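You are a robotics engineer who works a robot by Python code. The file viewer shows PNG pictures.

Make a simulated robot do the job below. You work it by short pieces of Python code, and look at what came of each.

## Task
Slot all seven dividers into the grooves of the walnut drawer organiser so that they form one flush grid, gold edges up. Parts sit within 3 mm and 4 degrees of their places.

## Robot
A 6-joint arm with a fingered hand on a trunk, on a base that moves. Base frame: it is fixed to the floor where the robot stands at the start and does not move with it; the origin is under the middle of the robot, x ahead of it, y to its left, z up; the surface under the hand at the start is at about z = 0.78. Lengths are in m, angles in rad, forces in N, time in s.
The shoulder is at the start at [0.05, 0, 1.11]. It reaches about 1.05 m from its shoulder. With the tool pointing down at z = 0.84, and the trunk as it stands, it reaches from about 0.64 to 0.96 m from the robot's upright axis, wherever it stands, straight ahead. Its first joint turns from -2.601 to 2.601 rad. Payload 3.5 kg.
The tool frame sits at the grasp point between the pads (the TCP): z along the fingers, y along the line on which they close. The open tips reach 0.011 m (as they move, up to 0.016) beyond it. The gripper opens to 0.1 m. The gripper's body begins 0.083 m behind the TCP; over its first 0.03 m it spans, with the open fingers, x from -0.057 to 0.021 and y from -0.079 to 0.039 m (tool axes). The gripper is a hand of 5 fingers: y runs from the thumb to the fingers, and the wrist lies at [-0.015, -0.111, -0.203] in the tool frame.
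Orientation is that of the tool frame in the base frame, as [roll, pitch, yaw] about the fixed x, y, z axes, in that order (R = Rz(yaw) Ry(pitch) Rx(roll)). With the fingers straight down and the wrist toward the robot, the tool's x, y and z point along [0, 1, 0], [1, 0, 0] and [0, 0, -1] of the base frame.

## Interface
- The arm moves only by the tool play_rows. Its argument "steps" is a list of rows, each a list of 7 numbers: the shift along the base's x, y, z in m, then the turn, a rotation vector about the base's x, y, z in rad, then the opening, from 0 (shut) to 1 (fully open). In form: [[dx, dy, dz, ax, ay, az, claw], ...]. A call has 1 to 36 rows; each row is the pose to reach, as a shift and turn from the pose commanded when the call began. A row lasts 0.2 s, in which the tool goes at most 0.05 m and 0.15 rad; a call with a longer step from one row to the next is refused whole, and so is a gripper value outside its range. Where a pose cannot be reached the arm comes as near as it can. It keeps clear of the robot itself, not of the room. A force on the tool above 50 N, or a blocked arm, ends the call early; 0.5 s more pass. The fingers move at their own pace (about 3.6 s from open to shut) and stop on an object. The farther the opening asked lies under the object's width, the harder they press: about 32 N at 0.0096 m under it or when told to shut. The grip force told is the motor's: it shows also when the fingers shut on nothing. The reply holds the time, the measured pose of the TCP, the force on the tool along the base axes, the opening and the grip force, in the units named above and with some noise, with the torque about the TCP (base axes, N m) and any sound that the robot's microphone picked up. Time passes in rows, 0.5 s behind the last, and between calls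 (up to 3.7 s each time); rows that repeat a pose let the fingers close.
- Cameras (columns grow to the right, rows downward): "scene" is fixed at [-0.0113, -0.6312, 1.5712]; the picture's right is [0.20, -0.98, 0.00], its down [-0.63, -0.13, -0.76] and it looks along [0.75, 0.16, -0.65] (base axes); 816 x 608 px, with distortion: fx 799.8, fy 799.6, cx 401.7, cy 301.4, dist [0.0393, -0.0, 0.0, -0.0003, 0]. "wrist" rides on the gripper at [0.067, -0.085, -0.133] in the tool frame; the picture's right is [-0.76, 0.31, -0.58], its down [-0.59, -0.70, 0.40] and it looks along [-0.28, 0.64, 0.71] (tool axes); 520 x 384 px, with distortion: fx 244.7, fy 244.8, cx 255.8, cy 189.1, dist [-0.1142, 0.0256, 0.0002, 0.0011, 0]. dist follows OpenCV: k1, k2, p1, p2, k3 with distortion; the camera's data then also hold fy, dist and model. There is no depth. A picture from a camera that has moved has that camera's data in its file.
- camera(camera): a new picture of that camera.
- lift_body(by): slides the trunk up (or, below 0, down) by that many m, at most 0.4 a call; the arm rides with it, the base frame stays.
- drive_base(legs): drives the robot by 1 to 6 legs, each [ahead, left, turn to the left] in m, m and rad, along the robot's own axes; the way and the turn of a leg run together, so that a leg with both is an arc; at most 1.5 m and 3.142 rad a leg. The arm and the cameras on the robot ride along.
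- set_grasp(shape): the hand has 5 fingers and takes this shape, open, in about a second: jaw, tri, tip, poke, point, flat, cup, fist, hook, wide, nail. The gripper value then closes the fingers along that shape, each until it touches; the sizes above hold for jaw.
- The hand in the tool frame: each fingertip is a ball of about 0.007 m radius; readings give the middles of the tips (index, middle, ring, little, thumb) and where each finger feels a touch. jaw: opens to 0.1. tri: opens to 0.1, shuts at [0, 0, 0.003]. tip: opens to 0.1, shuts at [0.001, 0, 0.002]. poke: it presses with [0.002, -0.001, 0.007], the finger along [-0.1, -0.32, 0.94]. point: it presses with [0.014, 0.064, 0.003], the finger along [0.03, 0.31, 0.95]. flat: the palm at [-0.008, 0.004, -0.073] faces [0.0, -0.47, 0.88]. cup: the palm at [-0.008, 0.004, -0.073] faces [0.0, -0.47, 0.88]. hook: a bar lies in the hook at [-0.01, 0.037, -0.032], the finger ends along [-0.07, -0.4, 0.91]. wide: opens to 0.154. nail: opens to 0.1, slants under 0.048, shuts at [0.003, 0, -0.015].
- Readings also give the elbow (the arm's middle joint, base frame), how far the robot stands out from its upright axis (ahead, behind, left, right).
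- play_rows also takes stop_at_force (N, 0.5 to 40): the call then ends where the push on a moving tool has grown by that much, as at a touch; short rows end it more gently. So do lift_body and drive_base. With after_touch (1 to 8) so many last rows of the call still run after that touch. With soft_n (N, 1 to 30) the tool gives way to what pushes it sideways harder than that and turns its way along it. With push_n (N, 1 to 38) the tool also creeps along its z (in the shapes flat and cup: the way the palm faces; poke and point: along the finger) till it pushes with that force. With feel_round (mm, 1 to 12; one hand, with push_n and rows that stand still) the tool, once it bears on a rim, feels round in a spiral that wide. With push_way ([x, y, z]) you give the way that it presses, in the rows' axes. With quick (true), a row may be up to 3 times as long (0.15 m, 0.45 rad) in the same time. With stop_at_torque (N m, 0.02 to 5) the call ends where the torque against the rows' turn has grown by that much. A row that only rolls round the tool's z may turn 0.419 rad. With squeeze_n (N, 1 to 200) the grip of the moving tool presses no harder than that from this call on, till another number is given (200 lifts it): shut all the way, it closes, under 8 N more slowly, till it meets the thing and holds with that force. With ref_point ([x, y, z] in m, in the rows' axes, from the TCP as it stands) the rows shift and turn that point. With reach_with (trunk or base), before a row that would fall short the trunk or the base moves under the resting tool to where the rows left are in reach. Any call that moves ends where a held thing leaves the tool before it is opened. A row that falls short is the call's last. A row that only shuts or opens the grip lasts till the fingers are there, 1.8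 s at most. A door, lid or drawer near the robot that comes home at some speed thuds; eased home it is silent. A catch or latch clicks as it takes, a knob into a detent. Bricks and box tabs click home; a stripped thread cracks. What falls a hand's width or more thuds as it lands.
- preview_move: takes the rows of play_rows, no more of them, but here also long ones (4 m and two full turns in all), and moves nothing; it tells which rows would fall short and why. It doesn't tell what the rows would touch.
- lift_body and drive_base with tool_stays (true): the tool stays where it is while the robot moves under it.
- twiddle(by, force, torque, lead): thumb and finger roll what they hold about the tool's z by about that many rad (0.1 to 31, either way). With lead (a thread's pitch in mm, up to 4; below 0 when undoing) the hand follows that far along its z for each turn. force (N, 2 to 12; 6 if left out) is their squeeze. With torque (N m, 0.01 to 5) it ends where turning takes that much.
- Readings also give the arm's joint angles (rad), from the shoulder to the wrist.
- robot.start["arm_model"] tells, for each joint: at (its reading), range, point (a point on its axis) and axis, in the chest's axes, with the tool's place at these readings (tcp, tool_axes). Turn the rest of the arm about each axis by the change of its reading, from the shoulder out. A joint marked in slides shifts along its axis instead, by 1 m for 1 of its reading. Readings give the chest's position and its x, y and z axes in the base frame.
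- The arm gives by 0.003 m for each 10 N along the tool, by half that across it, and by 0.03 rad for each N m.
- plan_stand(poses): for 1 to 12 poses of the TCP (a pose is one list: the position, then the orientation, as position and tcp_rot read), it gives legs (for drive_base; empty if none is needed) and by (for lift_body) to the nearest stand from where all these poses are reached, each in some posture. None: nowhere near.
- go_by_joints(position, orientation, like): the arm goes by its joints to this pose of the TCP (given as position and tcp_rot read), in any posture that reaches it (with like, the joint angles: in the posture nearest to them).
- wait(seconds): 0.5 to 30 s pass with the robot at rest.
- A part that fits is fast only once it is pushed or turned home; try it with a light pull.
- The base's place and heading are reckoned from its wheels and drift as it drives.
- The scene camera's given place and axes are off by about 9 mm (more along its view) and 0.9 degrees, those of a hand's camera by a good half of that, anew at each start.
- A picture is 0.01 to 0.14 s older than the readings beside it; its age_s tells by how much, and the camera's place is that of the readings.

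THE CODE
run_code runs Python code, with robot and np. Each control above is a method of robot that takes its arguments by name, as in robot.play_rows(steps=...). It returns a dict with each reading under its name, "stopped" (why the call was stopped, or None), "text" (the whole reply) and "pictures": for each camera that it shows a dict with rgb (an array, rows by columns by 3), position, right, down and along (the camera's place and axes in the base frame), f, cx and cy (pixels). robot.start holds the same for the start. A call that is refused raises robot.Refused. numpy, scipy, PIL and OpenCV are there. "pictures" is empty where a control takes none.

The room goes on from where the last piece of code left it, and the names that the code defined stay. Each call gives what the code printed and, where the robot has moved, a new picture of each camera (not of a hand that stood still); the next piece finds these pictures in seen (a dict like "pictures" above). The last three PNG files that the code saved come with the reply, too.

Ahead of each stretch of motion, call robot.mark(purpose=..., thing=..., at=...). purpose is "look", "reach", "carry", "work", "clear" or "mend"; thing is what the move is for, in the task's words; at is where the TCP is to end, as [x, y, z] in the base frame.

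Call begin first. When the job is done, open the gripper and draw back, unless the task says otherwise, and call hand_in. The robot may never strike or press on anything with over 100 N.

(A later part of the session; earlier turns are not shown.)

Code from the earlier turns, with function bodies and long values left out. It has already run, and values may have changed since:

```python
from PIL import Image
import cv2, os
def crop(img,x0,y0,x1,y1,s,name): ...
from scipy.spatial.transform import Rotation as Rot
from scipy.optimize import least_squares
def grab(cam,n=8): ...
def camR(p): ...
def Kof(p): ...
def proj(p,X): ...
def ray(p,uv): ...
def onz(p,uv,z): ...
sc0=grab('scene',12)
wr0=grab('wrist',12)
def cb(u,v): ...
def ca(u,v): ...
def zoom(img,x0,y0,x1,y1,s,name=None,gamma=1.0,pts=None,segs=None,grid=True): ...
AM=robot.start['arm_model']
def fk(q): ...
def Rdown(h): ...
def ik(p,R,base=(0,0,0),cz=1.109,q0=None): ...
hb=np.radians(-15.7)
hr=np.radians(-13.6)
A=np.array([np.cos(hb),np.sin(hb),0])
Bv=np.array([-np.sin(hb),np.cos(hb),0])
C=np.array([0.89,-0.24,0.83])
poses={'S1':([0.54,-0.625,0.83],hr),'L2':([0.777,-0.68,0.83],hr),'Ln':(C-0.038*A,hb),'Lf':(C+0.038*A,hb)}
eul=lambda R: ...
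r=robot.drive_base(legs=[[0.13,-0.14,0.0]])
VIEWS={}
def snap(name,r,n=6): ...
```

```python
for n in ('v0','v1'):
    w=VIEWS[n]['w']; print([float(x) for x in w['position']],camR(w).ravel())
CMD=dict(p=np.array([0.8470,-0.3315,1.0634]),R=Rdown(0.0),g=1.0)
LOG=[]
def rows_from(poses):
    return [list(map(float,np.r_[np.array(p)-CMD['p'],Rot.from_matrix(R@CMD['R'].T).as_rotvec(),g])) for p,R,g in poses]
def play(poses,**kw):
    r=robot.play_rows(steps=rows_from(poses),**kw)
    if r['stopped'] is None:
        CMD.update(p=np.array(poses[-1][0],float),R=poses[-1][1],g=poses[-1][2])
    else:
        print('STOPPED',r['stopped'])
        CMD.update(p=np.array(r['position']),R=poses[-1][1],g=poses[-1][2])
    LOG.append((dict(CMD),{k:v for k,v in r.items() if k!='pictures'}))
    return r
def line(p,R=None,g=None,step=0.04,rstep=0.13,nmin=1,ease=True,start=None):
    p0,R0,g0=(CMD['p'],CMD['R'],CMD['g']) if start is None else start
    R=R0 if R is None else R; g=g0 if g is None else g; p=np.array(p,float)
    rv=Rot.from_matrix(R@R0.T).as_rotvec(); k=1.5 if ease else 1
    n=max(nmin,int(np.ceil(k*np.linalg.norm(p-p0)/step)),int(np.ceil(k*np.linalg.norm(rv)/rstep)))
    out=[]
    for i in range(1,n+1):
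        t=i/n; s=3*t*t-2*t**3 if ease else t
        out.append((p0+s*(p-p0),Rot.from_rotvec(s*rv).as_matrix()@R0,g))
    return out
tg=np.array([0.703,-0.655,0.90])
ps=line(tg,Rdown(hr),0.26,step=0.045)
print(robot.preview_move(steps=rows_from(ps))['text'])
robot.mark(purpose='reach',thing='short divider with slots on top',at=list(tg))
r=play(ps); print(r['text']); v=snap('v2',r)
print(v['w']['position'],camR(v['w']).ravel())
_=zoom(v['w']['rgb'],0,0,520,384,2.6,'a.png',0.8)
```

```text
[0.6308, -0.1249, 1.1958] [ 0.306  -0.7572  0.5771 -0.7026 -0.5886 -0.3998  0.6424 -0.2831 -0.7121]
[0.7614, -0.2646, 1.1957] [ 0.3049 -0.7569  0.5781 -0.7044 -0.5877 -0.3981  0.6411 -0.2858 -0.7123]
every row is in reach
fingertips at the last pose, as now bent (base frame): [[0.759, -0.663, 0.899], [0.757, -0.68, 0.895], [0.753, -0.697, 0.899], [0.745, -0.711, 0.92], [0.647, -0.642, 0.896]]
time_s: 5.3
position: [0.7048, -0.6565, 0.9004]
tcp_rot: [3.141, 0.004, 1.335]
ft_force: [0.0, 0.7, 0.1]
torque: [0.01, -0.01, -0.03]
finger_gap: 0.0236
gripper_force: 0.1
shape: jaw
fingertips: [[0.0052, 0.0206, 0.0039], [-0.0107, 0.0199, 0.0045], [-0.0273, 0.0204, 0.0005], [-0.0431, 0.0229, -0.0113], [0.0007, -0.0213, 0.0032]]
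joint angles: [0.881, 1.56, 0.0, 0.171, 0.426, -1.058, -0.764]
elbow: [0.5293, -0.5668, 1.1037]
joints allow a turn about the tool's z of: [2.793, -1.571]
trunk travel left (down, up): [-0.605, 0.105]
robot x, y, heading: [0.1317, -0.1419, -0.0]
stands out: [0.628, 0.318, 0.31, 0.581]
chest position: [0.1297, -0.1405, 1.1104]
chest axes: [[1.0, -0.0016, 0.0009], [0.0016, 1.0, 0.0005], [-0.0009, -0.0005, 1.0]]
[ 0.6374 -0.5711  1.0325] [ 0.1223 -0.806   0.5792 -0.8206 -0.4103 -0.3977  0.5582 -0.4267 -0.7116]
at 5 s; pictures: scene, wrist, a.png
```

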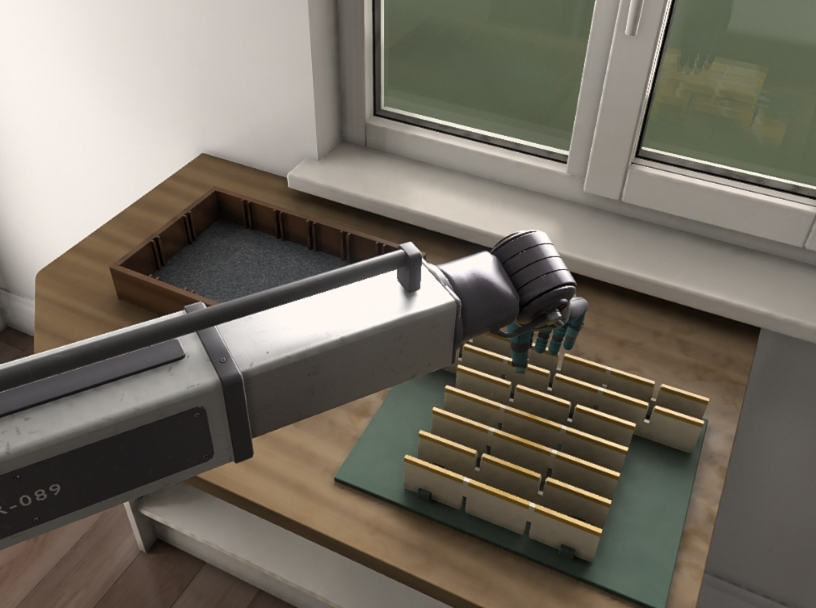

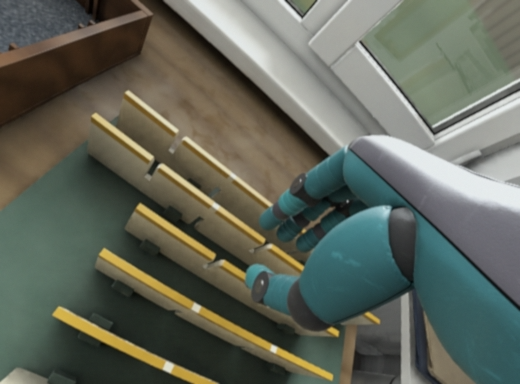

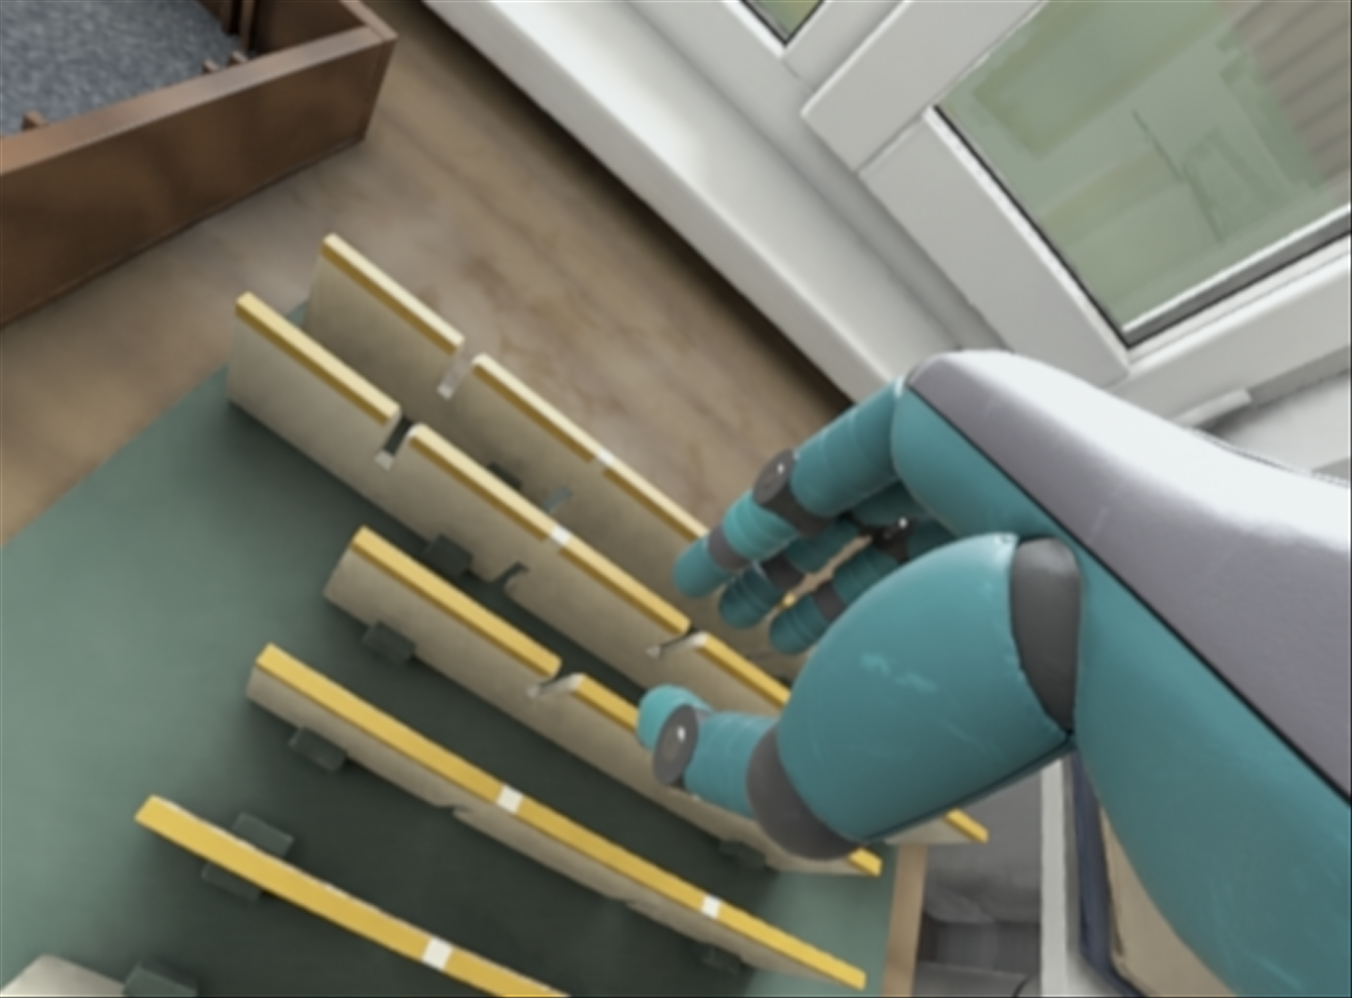

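```python
from scipy.ndimage import map_coordinates, gaussian_filter
# nominal wrist camera in tool frame
RCT=np.array([[-0.7567,0.3060,-0.5778],[-0.5885,-0.7035,0.3983],[-0.2846,0.6415,0.7124]]); u_,_,vt_=np.linalg.svd(RCT); RCT=u_@vt_
PCT=np.array([0.0668,-0.0852,-0.1326])
P={'scam':np.zeros(6),'wcam':np.zeros(6),
   'box':np.array([0.89,-0.24,hb]),'zt':np.array([0.78]),'bdim':np.array([0.125,0.202,0.06,0.009,0.005]), # half a, half b, height, wall, floor
   'ddim':np.array([0.115,0.189,0.055,0.0055,0.038,0.063]), # half short, half long, height, thick, slot a, pitch b
   'zr':np.array([0.84])}
NAMES=['S1','S2','S3','S4','S5','L1','L2']
for i,n in enumerate(NAMES): P['r'+n]=np.array([0.540+0.0393*i,-0.625-0.0093*i,hr])
for n in ('v0','v1','v2'): P['d'+n]=np.zeros(6)
def campose(P,vn,c):
    p=VIEWS[vn][c]
    if '_R' not in p: p['_R']=camR(p)
    R=p['_R']; pos=np.array(p['position'],float)
    e=P['scam'] if c=='s' else P['wcam']
    if c=='w' and 'd'+vn in P:
        d=P['d'+vn]; pos=pos+d[:3]; R=R@Rot.from_rotvec(d[3:]).as_matrix().T
    return pos+R.T@e[:3], Rot.from_rotvec(e[3:]).as_matrix()@R
def cam(P,vn,c):
    pos,R=campose(P,vn,c); q=dict(VIEWS[vn][c]); q.update(position=pos,right=R[0],down=R[1],along=R[2]); return q
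def toolpose(P,vn):
    p=VIEWS[vn]['w']; R=camR(p); pos=np.array(p['position'],float)
    if 'd'+vn in P:
        d=P['d'+vn]; pos=pos+d[:3]; R=R@Rot.from_rotvec(d[3:]).as_matrix().T
    Rt=R.T@RCT; return pos-Rt@PCT,Rt
def Rz(h): return np.array([[np.cos(h),-np.sin(h),0],[np.sin(h),np.cos(h),0],[0,0,1]])
def boxpt(P,a,b,z,key='box'): # z from top
    return np.array([P[key][0],P[key][1],P['zt'][0]+P['bdim'][2]])+Rz(P[key][2])@np.array([a,b,z])
def bc(sa,sb,kind,key='box'):
    def f(P):
        ha,hb_,H,w,fl=P['bdim']
        if kind=='ot': return boxpt(P,sa*ha,sb*hb_,0,key)
        if kind=='ob': return boxpt(P,sa*ha,sb*hb_,-H,key)
        if kind=='it': return boxpt(P,sa*(ha-w),sb*(hb_-w),0,key)
        if kind=='ib': return boxpt(P,sa*(ha-w),sb*(hb_-w),-H+fl,key)
    return f
# divider frame: origin top centre, x normal, y along, z up
def rackframe(n): return lambda P:(np.array([P['r'+n][0],P['r'+n][1],P['zr'][0]]),Rz(P['r'+n][2]))
def dp(fr,n,sx,sy,sz,slot=False,dy=0):
    def f(P):
        o,R=fr(P); d=P['ddim']
        y=sy*(d[4] if n[0]=='S' else d[5]) if slot else sy*(d[0] if n[0]=='S' else d[1])
        return o+R@np.array([sx*d[3]/2,y+dy,-sz*d[2]])
    return f
rp=lambda n,*a,**k:dp(rackframe(n),n,*a,**k)
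PT=[]
def ca(u,v): return (390+(u+.5)/4-.5,290+(v+.5)/4-.5)
def cb(u,v): return (100+(u+.5)/4-.5,170+(v+.5)/4-.5)
def cc(u,v): return (100+(u+.5)/4-.5,100+(v+.5)/4-.5)
cw=lambda u,v:(u/2.6,v/2.6)
def addpt(vn,c,f,uv,sig=0.6): PT.append((vn,c,f,np.array(uv,float),sig))
for f,uv in [(bc(-1,1,'ob'),(75,517)),(bc(-1,-1,'ob'),(982,870)),(bc(1,-1,'ob'),(1300,458)),(bc(-1,1,'ot'),(38,390)),(bc(-1,-1,'ot'),(978,740)),(bc(1,-1,'ot'),(1304,332)),(bc(1,1,'it'),(463,83)),(bc(-1,1,'it'),(75,381)),(bc(1,-1,'it'),(1270,338)),(bc(-1,-1,'it'),(965,711)),(bc(1,1,'ib'),(478,196))]: addpt('v0','s',f,cb(*uv))
for n,l,r_ in [('S1',(60,664),(849,965)),('S2',(118,565),(885,850)),('S3',(172,473),(920,740)),('S4',(222,385),(952,637)),('S5',(272,303),(983,541)),('L1',(116,160),(1256,528)),('L2',(164,89),(1276,438))]:
    addpt('v0','s',rp(n,0,1,0),ca(*l)); addpt('v0','s',rp(n,0,-1,0),ca(*r_))
for n,l,r_ in [('S1',(306,760),(570,860)),('S3',(405,557),(657,647)),('S4',(450,465),(695,549)),('L1',(462,273),(844,398)),('L2',(503,198),(875,316))]:
    addpt('v0','s',rp(n,0,1,0,True),ca(*l),.4); addpt('v0','s',rp(n,0,-1,0,True),ca(*r_),.4)
for n,sy,sl,uv in [('L2',1,0,(328,237)),('L1',1,0,(241,298)),('S5',1,0,(356,533)),('S4',1,0,(263,652)),('S3',1,0,(144,807)),('S4',1,1,(510,799)),('S4',-1,1,(711,907)),('S3',1,1,(437,953)),('L1',1,1,(559,536)),('L2',1,1,(603,458)),('S4',-1,0,(864,984)),('S5',-1,0,(881,869)),('L1',-1,0,(988,838))]:
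    addpt('v2','w',rp(n,0,sy,0,bool(sl)),cw(*uv),.4 if sl else .6)
addpt('v2','w',bc(1,-1,'ot'),cw(397,37),1); addpt('v2','w',bc(1,-1,'ob'),cw(366,137),1)
for f,uv in [(bc(-1,1,'ot'),(97,280)),(bc(-1,1,'ob'),(72,343)),(bc(-1,1,'it'),(137,287)),(bc(1,1,'it'),(497,87))]: addpt('v0','w',f,cc(*uv),1)
addpt('v1','w',bc(1,-1,'ot'),(272.5,275.5),1.5); addpt('v1','w',bc(1,1,'it'),(127,107),1.5)
PRI={'scam':(np.zeros(6),np.array([.007,.007,.012,.012,.012,.012])),'wcam':(np.zeros(6),np.array([.004,.004,.005,.007,.007,.007])),
     'dv0':(np.zeros(6),np.array([.003,.003,.0005,.001,.001,.004])),'zt':(np.array([.78]),np.array([.008]))}
DSIG=np.array([.0004,.0004,.0004,.001,.001,.001])
EDG=[]  # (vn,c,fa,fb,normalised pts,sigma,tag)
EXTRA=[]
def normpts(vn,c,uv):
    p=VIEWS[vn][c]; n=cv2.undistortPointsIter(np.array(uv,float).reshape(-1,1,2),Kof(p),np.array(p['dist']),None,None,(3,50,1e-9)).reshape(-1,2); return np.c_[n,np.ones(len(n))]
_NP={}
def resid(P,pts,edg,split=False):
    cp={}; out=[]
    def g(vn,c):
        if (vn,c) not in cp: cp[vn,c]=campose(P,vn,c)
        return cp[vn,c]
    for vn,c,f,uv,sig in pts:
        pos,R=g(vn,c); x=R@(f(P)-pos); k=(c,uv[0],uv[1])
        if k not in _NP: _NP[k]=normpts(vn,c,uv)[0]
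        out.append((x[:2]/x[2]-_NP[k][:2])*VIEWS[vn][c]['f']/sig)
    for vn,c,fa,fb,N,sig,tag in edg:
        pos,R=g(vn,c); l=np.cross(R@(fa(P)-pos),R@(fb(P)-pos)); l/=np.hypot(l[0],l[1])
        out.append(N@l*VIEWS[vn][c]['f']/sig)
    return out if split else (np.concatenate(out) if out else np.zeros(0))
def solve(keys=None,pts=None,edg=None,show=True):
    pts=PT if pts is None else pts; edg=EDG if edg is None else edg
    keys=list(P) if keys is None else keys
    ix=np.cumsum([0]+[len(P[k]) for k in keys])
    def un(x):
        Q=dict(P)
        for i,k in enumerate(keys): Q[k]=x[ix[i]:ix[i+1]]
        return Q
    def F(x):
        Q=un(x); r=resid(Q,pts,edg); r=np.sign(r)*np.sqrt(2*4*(np.sqrt(1+r*r/4)-1)); o=[r]
        for k in keys:
            if k in PRI: o.append((Q[k]-PRI[k][0])/PRI[k][1])
            elif k[:2]=='dv': o.append(Q[k]/DSIG)
        for e in EXTRA: o.append(np.atleast_1d(e(Q)))
        return np.concatenate(o)
    s=least_squares(F,np.concatenate([P[k] for k in keys]),method='lm',x_scale=1e-3,xtol=1e-7,ftol=1e-6)
    P.update({k:v.copy() for k,v in un(s.x).items()})
    sd=np.sqrt(np.diag(np.linalg.inv(s.jac.T@s.jac+1e-6*np.eye(len(s.x)))))
    if show:
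        print('rms',np.sqrt(np.mean(s.fun**2)))
        for i,k in enumerate(keys): print(k,P[k],'+-',sd[ix[i]:ix[i+1]])
PRI['ddim']=(P['ddim'].copy(),np.array([.01,.01,.005,.001,.01,.01]))
solve()
```

```text
rms 0.5309902394144219
scam [ 0.0092 -0.0018  0.0029  0.0068 -0.0159  0.0006] +- [0.0046 0.004  0.0057 0.0028 0.0043 0.0033]
wcam [-0.0028  0.0022  0.0004  0.0005  0.0095  0.0036] +- [0.0035 0.0035 0.0042 0.0037 0.0039 0.0038]
box [ 0.8724 -0.2778 -0.2757] +- [0.0049 0.0042 0.0047]
zt [0.7899] +- [0.0042]
bdim [0.122  0.1945 0.0602 0.0095 0.0044] +- [0.0008 0.001  0.0008 0.0004 0.0015]
ddim [0.1123 0.1833 0.055  0.0055 0.0378 0.0618] +- [0.0008 0.0014 0.005  0.001  0.0003 0.0005]
zr [0.8515] +- [0.0041]
rS1 [ 0.5297 -0.6487 -0.2413] +- [0.0039 0.0037 0.0064]
rS2 [ 0.5684 -0.6583 -0.246 ] +- [0.004  0.0038 0.007 ]
rS3 [ 0.6068 -0.6677 -0.2437] +- [0.004  0.0039 0.0053]
rS4 [ 0.6452 -0.677  -0.2458] +- [0.0042 0.0039 0.0049]
rS5 [ 0.6836 -0.6865 -0.2433] +- [0.0043 0.004  0.0054]
rL1 [ 0.7216 -0.6959 -0.2428] +- [0.0045 0.0041 0.005 ]
rL2 [ 0.7596 -0.7052 -0.2465] +- [0.0047 0.0043 0.0058]
dv0 [ 0.0008 -0.0006  0.0001 -0.0001 -0.0001 -0.0002] +- [0.002  0.002  0.0005 0.001  0.001  0.0036]
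dv1 [ 0.0001 -0.      0.0001 -0.0001 -0.0002  0.0001] +- [0.0004 0.0004 0.0004 0.001  0.001  0.001 ]
dv2 [-0.0001  0.0001 -0.0001  0.0004  0.0004 -0.    ] +- [0.0004 0.0004 0.0004 0.001  0.001  0.001 ]
at 5 s; pictures: none, as the robot has not moved
```

```python
def tipsw(P,vn):
    p,R=toolpose(P,vn); return p+np.array(VIEWS[vn]['r']['fingertips'])@R.T
def circ(q,X,rad=0.007):
    d=X-q['position']; d/=np.linalg.norm(d); a=np.cross(d,[0,0,1.]); a/=np.linalg.norm(a); b=np.cross(d,a); t=np.linspace(0,2*np.pi,25)
    return proj(q,X+rad*(np.outer(np.cos(t),a)+np.outer(np.sin(t),b)))
def tipview(vn,c,half,s):
    q=cam(P,vn,c); T=tipsw(P,vn); uv=proj(q,T); m=np.round((uv.max(0)+uv.min(0))/2)
    return zoom(q['rgb'],m[0]-half,m[1]-half,m[0]+half,m[1]+half,s,None,0.7,uv,[circ(q,X) for X in T])
Image.fromarray(np.vstack([np.hstack([tipview('v0','s',50,7),tipview('v1','s',50,7)]),np.hstack([tipview('v2','s',50,7)]*2)])).save('a.png')
Image.fromarray(np.hstack([tipview('v1','w',100,4),tipview('v2','w',50,8)])).save('b.png')
for vn in VIEWS: 
    p,R=toolpose(P,vn); print(p,eul(R),VIEWS[vn]['r']['position'],VIEWS[vn]['r']['tcp_rot'])
```

```text
[ 0.717  -0.1921  1.0633] [ 3.1405 -0.0013  1.5715] [0.7173, -0.1914, 1.0636] [3.141, -0.001, 1.571]
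[ 0.8466 -0.3316  1.0632] [3.1414 0.0006 1.5695] [0.8464, -0.3311, 1.0634] [3.139, -0.001, 1.569]
[ 0.7047 -0.6559  0.8999] [3.1415 0.0014 1.337 ] [0.7048, -0.6565, 0.9004] [3.141, 0.004, 1.335]
at 5 s; pictures: a.png, b.png
```

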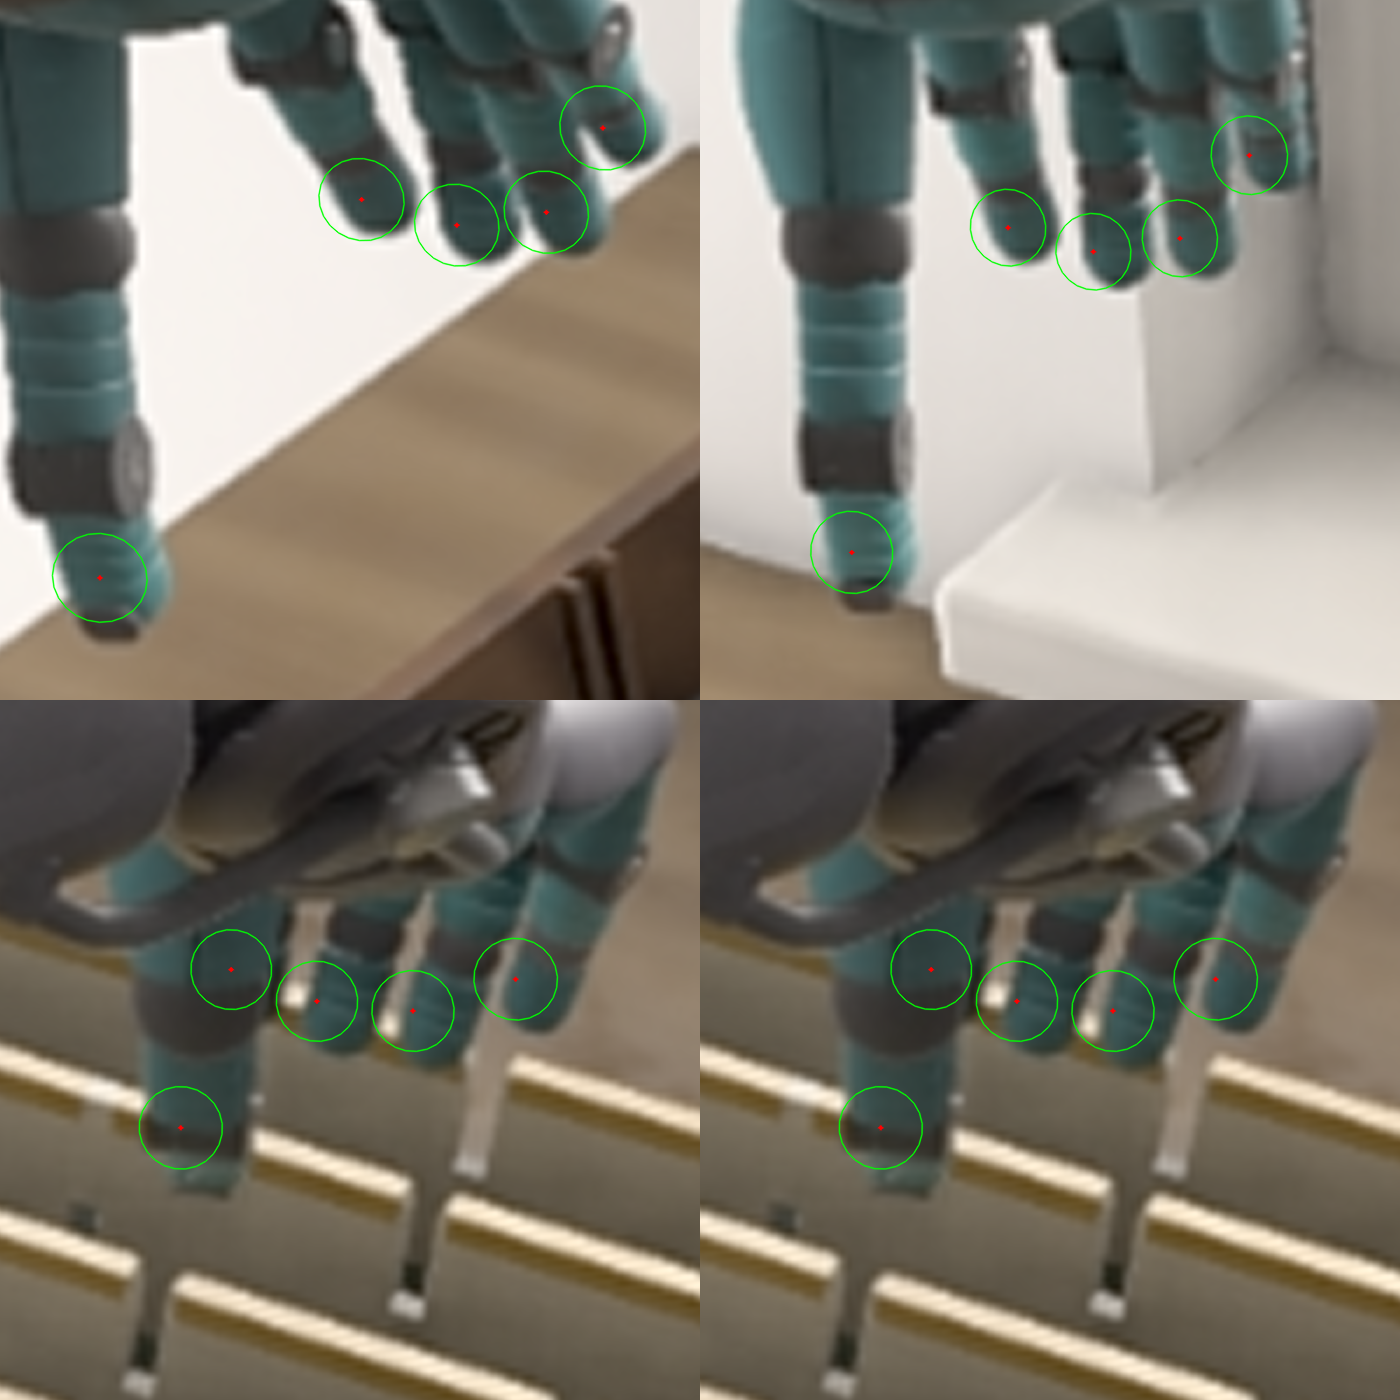

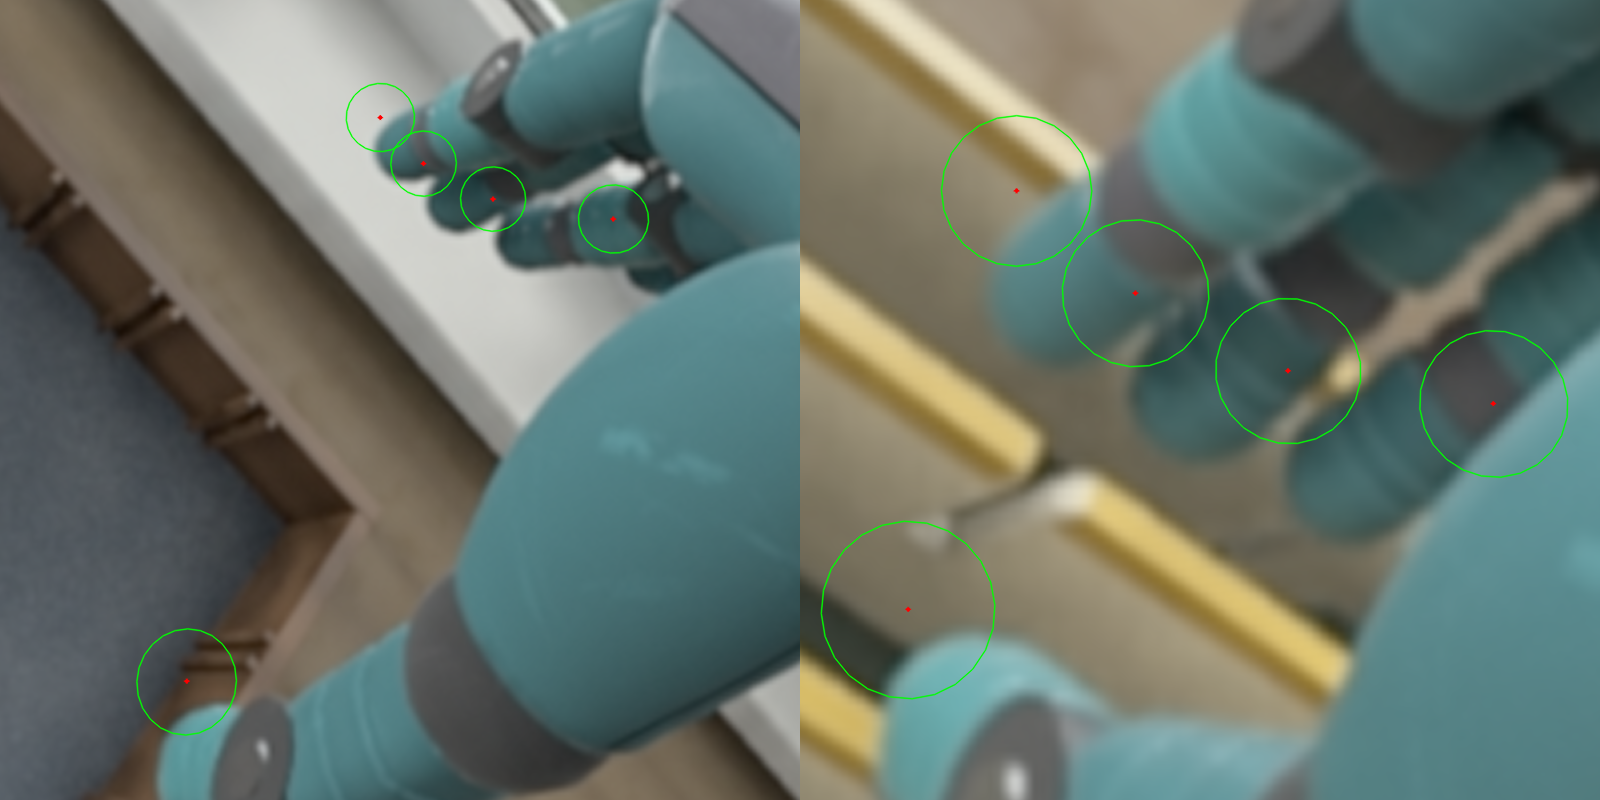

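```python
def tipf(vn,i): return lambda P:tipsw(P,vn)[i]
obs={('v1','w',4):{0:(27,30),1:(34,38),2:(33,39)},('v2','w',8):{0:(42,106),1:(63,102),2:(64,106)},
     ('v0','s',7):{0:(16,-1),1:(22,1),2:(24,5),3:(25,-1)},('v1','s',7):{0:(14,1),1:(22,1),2:(23,5),3:(28,2)},('v2','s',7):{1:(26,17),2:(21,18),3:(20,19)}}
new=[]
for (vn,c,s),d in obs.items():
    uv=proj(cam(P,vn,c),tipsw(P,vn))
    for i,o in d.items(): new.append((vn,c,tipf(vn,i),uv[i]+np.array(o)/s,1.8 if c=='w' else 1.0))
TIPS=new; PT+=new
PRI['wcam']=(np.zeros(6),np.array([.006,.006,.007,.01,.01,.01])); PRI['scam']=(np.zeros(6),np.array([.009,.009,.015,.016,.016,.016]))
solve()
print([np.round(x*t[4],1) for x,t in zip(resid(P,TIPS,[],True),TIPS)])
```

```text
rms 0.5361212187872992
scam [ 0.0097 -0.0033  0.0086  0.0063 -0.0123  0.0058] +- [0.0039 0.0029 0.0026 0.0028 0.0037 0.0021]
wcam [-0.0071 -0.0051  0.0073 -0.0015  0.0151  0.0085] +- [0.0009 0.0008 0.0011 0.0033 0.0035 0.003 ]
box [ 0.8798 -0.2714 -0.2689] +- [0.002  0.0012 0.0033]
zt [0.7842] +- [0.0018]
bdim [0.1226 0.1951 0.0604 0.0096 0.0045] +- [0.0006 0.0007 0.0008 0.0004 0.0015]
ddim [0.113  0.1844 0.055  0.0055 0.0379 0.0621] +- [0.0004 0.0007 0.005  0.001  0.0002 0.0003]
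zr [0.8457] +- [0.0013]
rS1 [ 0.5384 -0.6459 -0.2344] +- [0.001  0.001  0.0054]
rS2 [ 0.5774 -0.6553 -0.239 ] +- [0.0011 0.001  0.0061]
rS3 [ 0.6162 -0.6645 -0.2368] +- [0.001  0.0009 0.0043]
rS4 [ 0.6549 -0.6736 -0.2392] +- [0.001  0.0008 0.0038]
rS5 [ 0.6936 -0.6829 -0.2367] +- [0.0011 0.0009 0.0043]
rL1 [ 0.7319 -0.6921 -0.2359] +- [0.0011 0.0009 0.0038]
rL2 [ 0.7701 -0.7013 -0.2393] +- [0.0013 0.0009 0.0045]
dv0 [ 0.0001 -0.0019  0.0001  0.      0.      0.0011] +- [0.0016 0.0013 0.0005 0.001  0.001  0.0035]
dv1 [ 0.0001 -0.      0.0001 -0.0002 -0.0002  0.0001] +- [0.0004 0.0004 0.0004 0.001  0.001  0.001 ]
dv2 [-0.0001  0.0001 -0.0001  0.0002  0.0003 -0.0001] +- [0.0004 0.0004 0.0004 0.001  0.001  0.001 ]
[array([0.7, 1.9]), array([-1., -0.]), array([-0.3, -0. ]), array([ 2.1, -1.7]), array([-0.3, -1. ]), array([ 0.1, -1.2]), array([0.5, 0.3]), array([-0.3,  0.1]), array([-0.5, -0.4]), array([-0.6,  0.4]), array([1. , 0.1]), array([-0.1,  0.2]), array([-0.1, -0.4]), array([-0.8,  0. ]), array([-0.5,  0.3]), array([0.3, 0.2]), array([0.6, 0.1])]
at 5 s; pictures: none, as the robot has not moved
```

```python
from matplotlib.path import Path
```

```text
Traceback (most recent call last):
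  File "code10", line 2, in <module>
    from matplotlib.path import Path
ModuleNotFoundError: No module named 'matplotlib'
at 5 s; pictures: none, as the robot has not moved
```

```python
def handmask(vn):
    im=VIEWS[vn]['w']['rgb']; m=np.zeros(im.shape[:2],np.uint8)
    cv2.fillPoly(m,[np.array([(520,176),(460,168),(385,130),(350,133),(340,150),(320,235),(300,270),(284,290),(290,322),(320,335),(412,295),(430,345),(475,384),(520,384)])],1)
    q=cam(P,vn,'w'); T=proj(q,tipsw(P,vn))
    for t,b,w in [(T[0],(345,165),30),(T[1],(345,190),26),(T[2],(350,212),26),(T[4],(300,297),40)]:
        cv2.line(m,tuple(int(x) for x in t),b,1,w)
    cv2.circle(m,(int(T[4][0]+3),int(T[4][1]+10)),22,1,-1)
    return m
MASK={}
def findedge(vn,c,fa,fb,t0=0.05,t1=0.95,w=2.0,pol=0,chan=None,chunk=10,thr=3,ref=None,Q=None):
    """pol: sign of brightness gradient toward ref point side"""
    Q=P if Q is None else Q
    q=cam(Q,vn,c); im=q['rgb']; H,W=im.shape[:2]; a,b=fa(Q),fb(Q)
    if (vn,c) not in MASK: MASK[vn,c]=handmask(vn) if c=='w' else np.zeros((H,W),np.uint8)
    t=np.linspace(t0,t1,400); X=a+np.outer(t,b-a); cc_=(X-q['position'])@camR(q).T
    ok=(cc_[:,2]>0.02)&(np.hypot(cc_[:,0],cc_[:,1])<1.65*cc_[:,2])
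    if ok.sum()<5: return np.zeros((0,2))
    X=X[ok]; uv=proj(q,X); s=np.r_[0,np.cumsum(np.linalg.norm(np.diff(uv,axis=0),axis=1))]
    n=max(1,int(s[-1]/chunk)); out=[]; o=np.arange(-w-1,w+1.01,0.25)
    for i in range(n):
        ss=np.linspace(s[-1]*i/n,s[-1]*(i+1)/n,9); pts=np.c_[np.interp(ss,s,uv[:,0]),np.interp(ss,s,uv[:,1])]
        if pts.min()<w+2 or pts[:,0].max()>W-w-3 or pts[:,1].max()>H-w-3: continue
        if MASK[vn,c][pts[:,1].astype(int),pts[:,0].astype(int)].any(): continue
        d=pts[-1]-pts[0]; d/=np.linalg.norm(d); nn=np.array([-d[1],d[0]])
        if ref is not None:
            Xm=X[np.searchsorted(s,ss[4])]; dd=proj(q,[Xm,Xm+0.001*np.array(ref)]); nn=nn*np.sign((dd[1]-dd[0])@nn)
        G=pts[:,None,:]+o[None,:,None]*nn
        pr=cv2.remap(im.astype(np.float32),G[...,0].astype(np.float32),G[...,1].astype(np.float32),cv2.INTER_CUBIC).mean(0)
        g=gaussian_filter(pr,(2,0),order=(1,0),mode='nearest')*4
        gm=np.linalg.norm(g,axis=1)/1.7 if pol==0 else pol*(g@np.array([1/3]*3 if chan is None else chan))
        j=4+np.argmax(gm[4:-4])
        if gm[j]<thr or gm[j]<gm[j-1] or gm[j]<gm[j+1]: continue
        off=o[j]+0.25*0.5*(gm[j-1]-gm[j+1])/(gm[j-1]-2*gm[j]+gm[j+1]-1e-9)
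        out.append(pts.mean(0)+off*nn)
    return np.array(out).reshape(-1,2)
EUV={}
def mkedge(vn,c,fa,fb,tag,sig=0.4,**k):
    uv=findedge(vn,c,fa,fb,**k)
    if len(uv)==0: return []
    e=(vn,c,fa,fb,normpts(vn,c,uv),sig*max(1,np.sqrt(len(uv)/6)),tag); EUV[id(e[4])]=uv; return [e]
def boxedges(vn,c,key='box',skip=(),w=2.0):
    E=[]; pos,_=campose(P,vn,c); R=Rz(P[key][2]); loc=R.T@(pos-boxpt(P,0,0,0,key)); ha,hb_,H,wl,fl=P['bdim']
    for nm,c0,c1,nv,h in [('near',(-1,1),(-1,-1),(-1,0,0),ha),('far',(1,1),(1,-1),(1,0,0),ha),('left',(-1,1),(1,1),(0,1,0),hb_),('right',(-1,-1),(1,-1),(0,-1,0),hb_)]:
        for kind in ('ot','it','ob','ib'):
            if nm+kind in skip or kind in skip or nm in skip: continue
            if kind=='ob' and loc@nv<h+0.03: continue
            if kind=='ib' and loc@nv>h-0.05: continue
            tt=(0.25,0.8) if kind=='ib' else (0.03,0.97)
            E+=mkedge(vn,c,bc(*c0,kind,key),bc(*c1,kind,key),nm+kind,sig=0.3 if kind[1]=='t' else 0.6,t0=tt[0],t1=tt[1],thr=2.5,w=w)
    return E
TOPSLOT={'S2':[-1,1],'S5':[-1,1],'L1':[-2,0,2],'L2':[-2,0,2]}
def divedges(vn,c,fr,n,which='bf',w=1.8,tb=(0.03,0.97)):
    E=[]; pos,_=campose(P,vn,c); o,R=fr(P); s=np.sign((pos-o)@R[:,0]); D=lambda *a,**k:dp(fr,n,*a,**k)
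    if 'b' in which: E+=mkedge(vn,c,D(-s,1,0),D(-s,-1,0),n+'back',.3,pol=1,ref=s*R[:,0],chan=[.6,.4,0],thr=10,w=w,t0=.02,t1=.98)
    if 'f' in which: E+=mkedge(vn,c,D(s,1,0),D(s,-1,0),n+'front',.3,pol=1,ref=-s*R[:,0],chan=[.5,.5,0],thr=6,w=w,t0=.02,t1=.98)
    if 'u' in which: E+=mkedge(vn,c,D(s,1,1),D(s,-1,1),n+'bot',.4,pol=1,ref=R[:,2],thr=5,w=w+1,t0=tb[0],t1=tb[1])
    for ch,sy in (('l',1),('r',-1)):
        if ch in which: E+=mkedge(vn,c,D(s,sy,0),D(s,sy,1),n+'end'+ch,.4,pol=1,ref=-sy*R[:,1],thr=5,w=w,t0=.15,t1=.9,chunk=6)
    return E
def wire(q,a,b,n=20):
    X=a+np.outer(np.linspace(0,1,n),b-a); c_=(X-q['position'])@camR(q).T; X=X[(c_[:,2]>0.02)&(np.hypot(c_[:,0],c_[:,1])<1.7*c_[:,2])]
    return proj(q,X) if len(X)>1 else np.zeros((0,2))
def divwire(q,fr,n):
    o,R=fr(P); s=np.sign((q['position']-o)@R[:,0]); D=lambda *a,**k:dp(fr,n,*a,**k)(P)
    return [wire(q,D(*a),D(*b)) for a,b in [((s,1,0),(s,-1,0)),((-s,1,0),(-s,-1,0)),((s,1,1),(s,-1,1)),((s,1,0),(s,1,1)),((s,-1,0),(s,-1,1)),((1,1,0),(-1,1,0)),((1,-1,0),(-1,-1,0))]]
def boxwire(q,key='box',kinds=('ot','it','ob','ib')):
    cs=[(-1,1),(1,1),(1,-1),(-1,-1),(-1,1)]
    return [wire(q,bc(*a,k,key)(P),bc(*b,k,key)(P)) for k in kinds for a,b in zip(cs[:-1],cs[1:])]
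def epts(vn,c,E=None): 
    l=[EUV[id(e[4])] for e in (EDG if E is None else E) if e[0]==vn and e[1]==c]; return np.vstack(l) if l else None
for it in range(2):
    EDG[:]=boxedges('v0','s')+boxedges('v0','w')+boxedges('v1','w')+boxedges('v2','w')
    for n in NAMES: EDG+=divedges('v0','s',rackframe(n),n,'bfu' if n=='S1' else 'bf')
    EDG+=divedges('v0','s',rackframe('L1'),'L1','u',tb=(0.82,0.98))+divedges('v0','s',rackframe('L1'),'L1','u',tb=(0.02,0.12))
    for n in NAMES[2:]: EDG+=divedges('v2','w',rackframe(n),n,'bful' if n in('S4','S5','L1') else 'bf')
    solve(show=it==1)
q=cam(P,'v2','w'); _=zoom(q['rgb'],0,0,400,384,3.5,'a.png',0.8,epts('v2','w'),boxwire(q)+sum([divwire(q,rackframe(n),n) for n in NAMES],[]))
q=cam(P,'v1','w'); _=zoom(q['rgb'],0,80,300,384,4,'b.png',0.6,epts('v1','w'),boxwire(q))
q=cam(P,'v0','s'); _=zoom(q['rgb'],100,170,440,400,4,'c.png',0.6,epts('v0','s'),boxwire(q))
```

```text
rms 0.47662645761610517
scam [ 0.0064 -0.0038  0.0072  0.0068 -0.0155  0.0058] +- [0.0025 0.0012 0.002  0.0011 0.0023 0.0015]
wcam [-0.0071 -0.0055  0.0078  0.0003  0.0146  0.0074] +- [0.0005 0.0005 0.0009 0.0016 0.0018 0.002 ]
box [ 0.8815 -0.2713 -0.2714] +- [0.001  0.0007 0.0024]
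zt [0.7824] +- [0.001]
bdim [0.1239 0.1956 0.0613 0.0099 0.0048] +- [0.0003 0.0004 0.0003 0.0001 0.0004]
ddim [0.1132 0.1848 0.0555 0.0056 0.038  0.0622] +- [0.0003 0.0005 0.0003 0.     0.0002 0.0003]
zr [0.845] +- [0.001]
rS1 [ 0.5388 -0.6458 -0.238 ] +- [0.0009 0.0008 0.0028]
rS2 [ 0.5776 -0.6554 -0.2385] +- [0.0009 0.0009 0.003 ]
rS3 [ 0.6165 -0.6648 -0.2382] +- [0.0008 0.0007 0.0026]
rS4 [ 0.6553 -0.674  -0.2387] +- [0.0008 0.0007 0.0025]
rS5 [ 0.694  -0.6833 -0.2385] +- [0.0009 0.0007 0.0027]
rL1 [ 0.7328 -0.6928 -0.2381] +- [0.0009 0.0007 0.0025]
rL2 [ 0.7715 -0.7021 -0.2378] +- [0.0009 0.0007 0.0027]
dv0 [ 0.0005 -0.0015  0.      0.0001  0.0002  0.0001] +- [0.0008 0.0009 0.0004 0.0009 0.0009 0.0015]
dv1 [-0.     -0.0001  0.0003  0.0001 -0.0006  0.0006] +- [0.0004 0.0004 0.0003 0.0009 0.0009 0.0008]
dv2 [-0.      0.0001 -0.0003 -0.      0.0006 -0.0006] +- [0.0004 0.0004 0.0004 0.0009 0.0009 0.0008]
at 5 s; pictures: a.png, b.png, c.png
```

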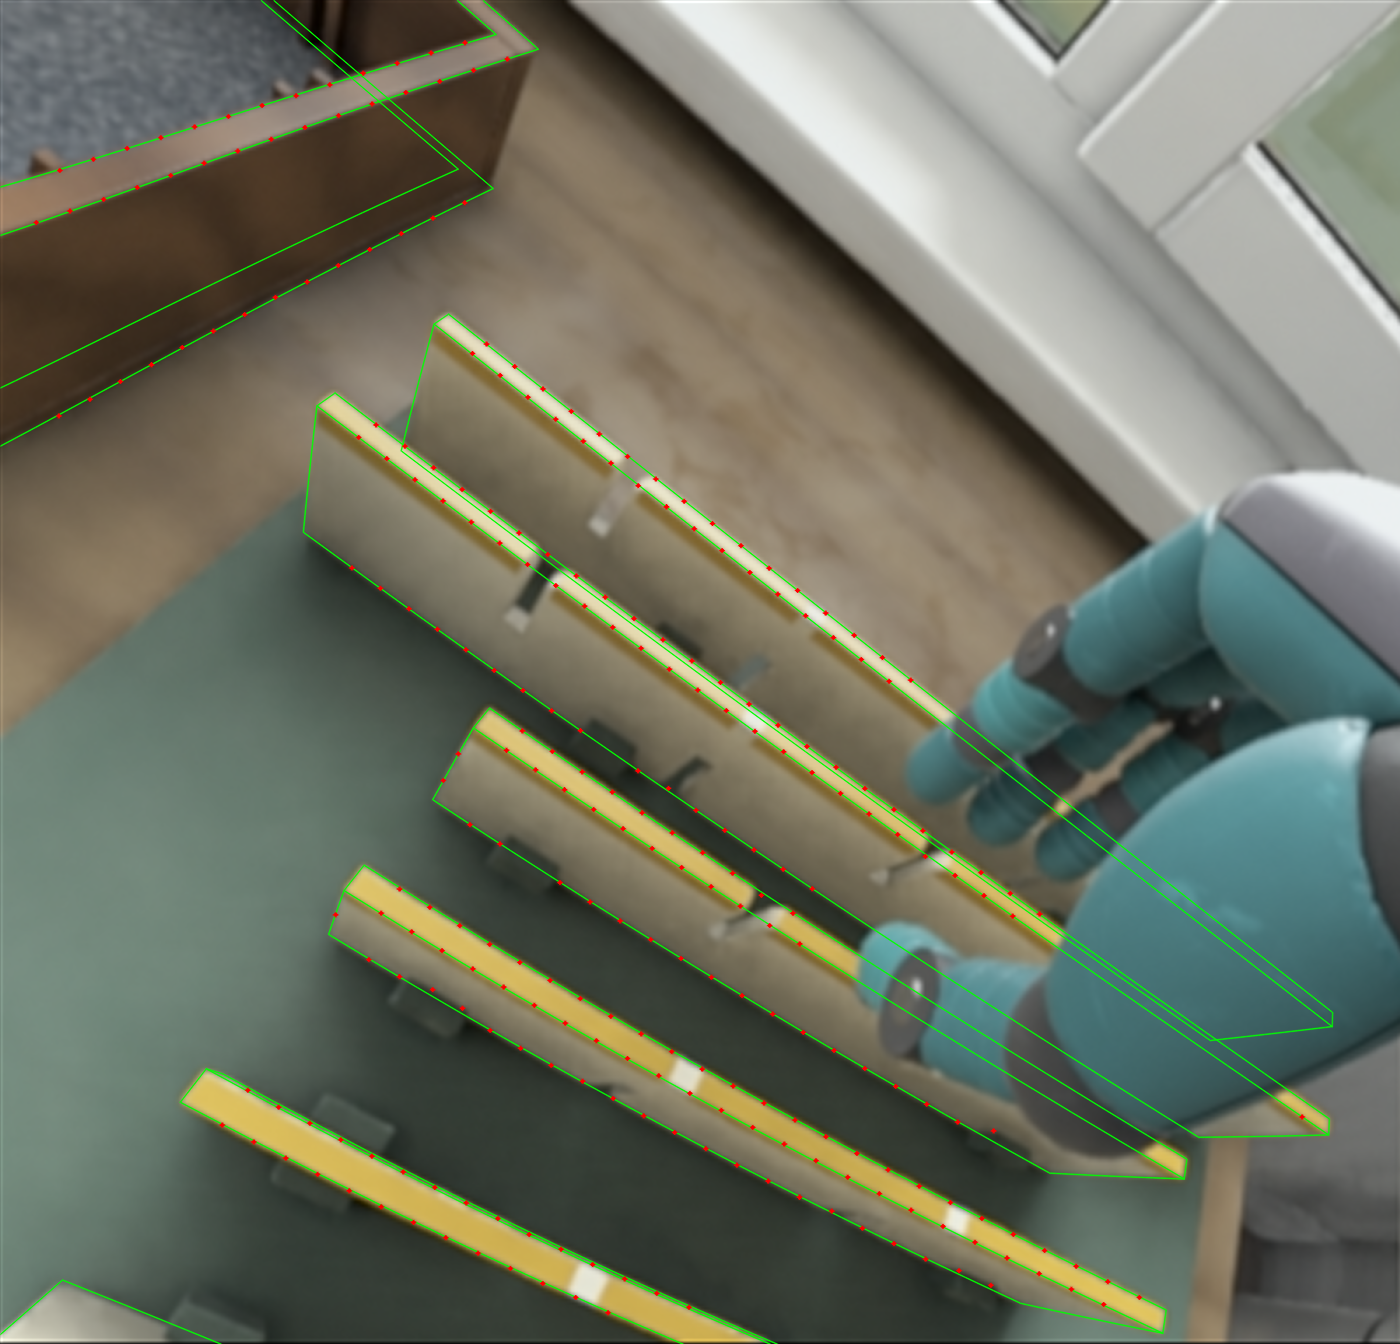

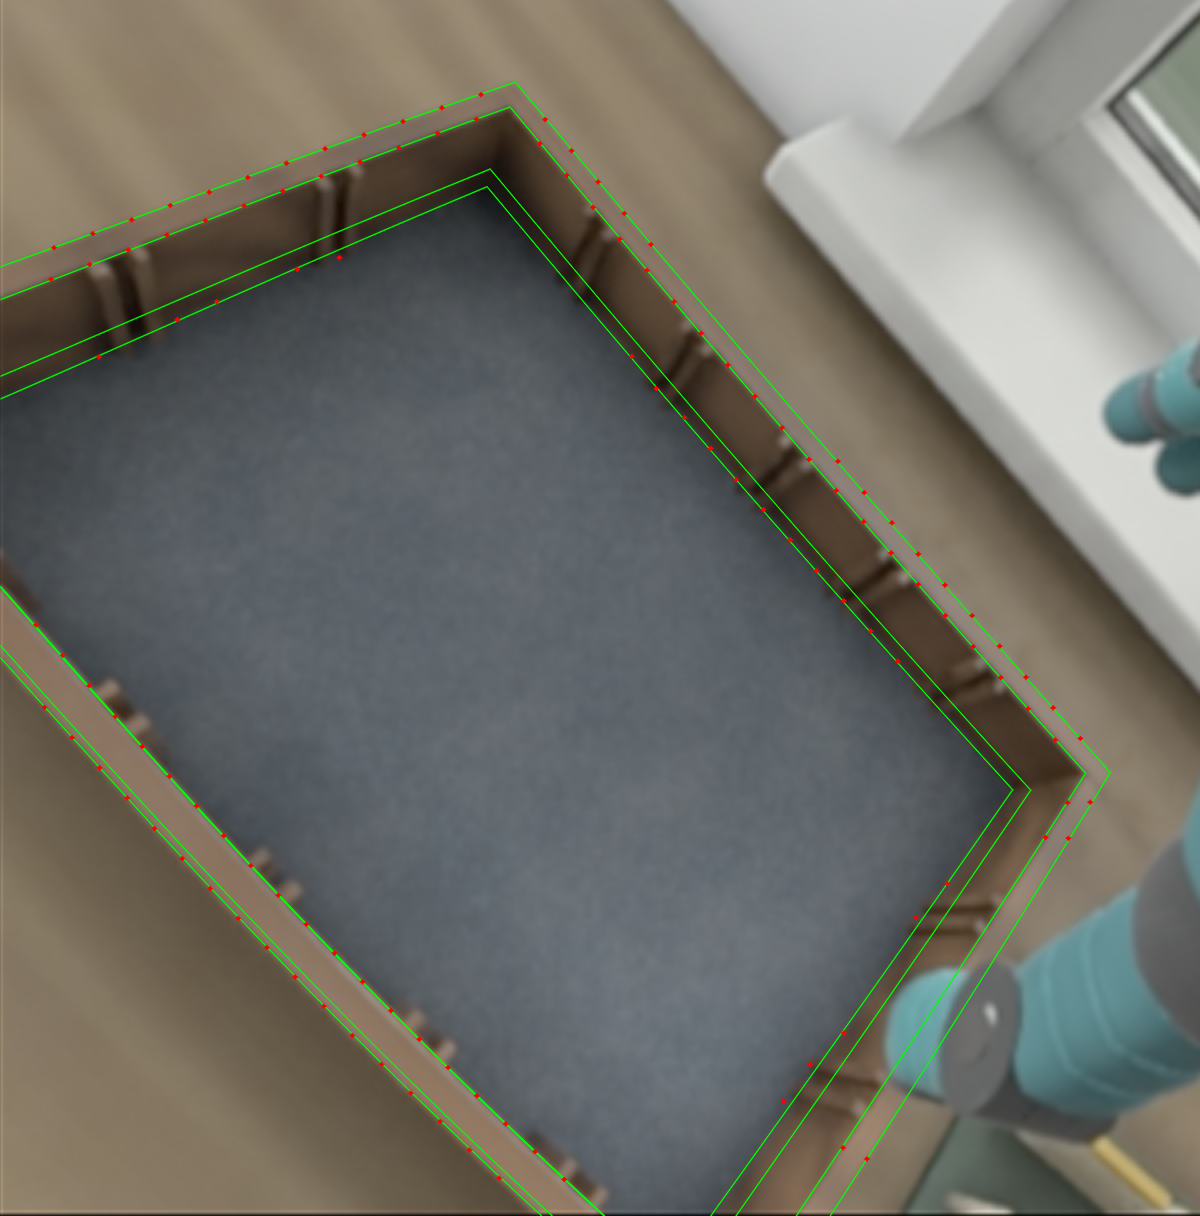

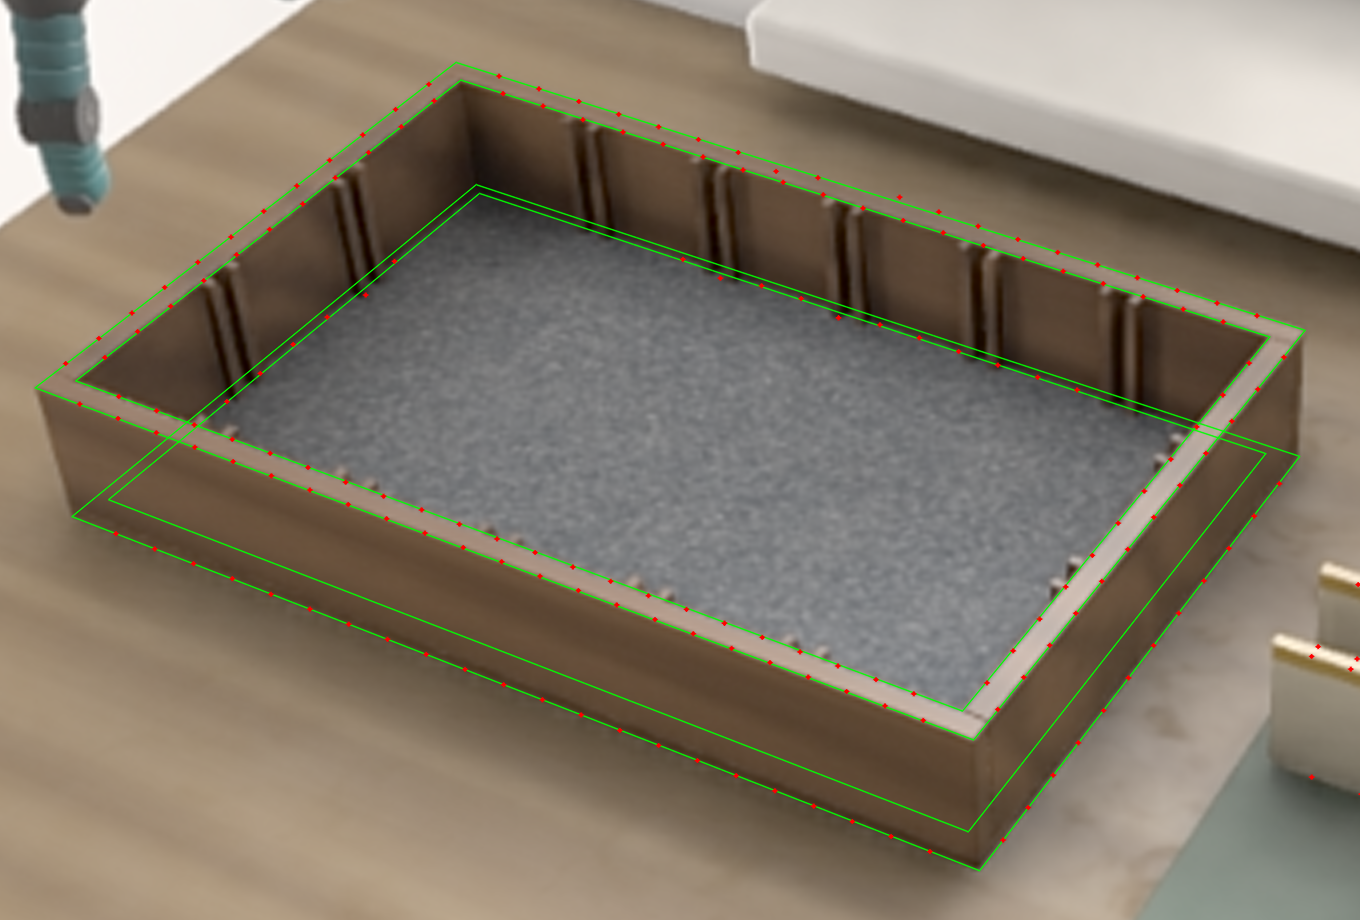

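```python
def toolcam(vn):
    q=cam(P,vn,'w'); p,R=toolpose(P,vn); Rc=camR(q)@R; q.update(position=R.T@(q['position']-p),right=Rc[0],down=Rc[1],along=Rc[2]); return q
def onx(q,uv,x):
    d=ray(q,uv); return q['position']+d*((x-q['position'][0])/d[:,0])[:,None]
q=toolcam('v2'); print(q['position'])
_=zoom(q['rgb'],230,240,330,340,10,'a.png',0.8)
for x in (0.009,0.011,0.013): print(x,onx(q,[(260.8,285.4),(257,299.5),(266,272.5)],x), onx(toolcam('v1'),[(245,340)],x))
```

```text
[ 0.0732 -0.0785 -0.1251]
0.009 [[ 0.009  -0.0344 -0.0196]
 [ 0.009  -0.0419 -0.0204]
 [ 0.009  -0.0272 -0.0204]] [[ 0.009  -0.0609 -0.0216]]
0.011 [[ 0.011  -0.0358 -0.0228]
 [ 0.011  -0.0431 -0.0236]
 [ 0.011  -0.0288 -0.0237]] [[ 0.011  -0.0615 -0.0249]]
0.013 [[ 0.013  -0.0371 -0.0261]
 [ 0.013  -0.0442 -0.0269]
 [ 0.013  -0.0304 -0.0269]] [[ 0.013  -0.062  -0.0281]]
at 5 s; pictures: a.png
```

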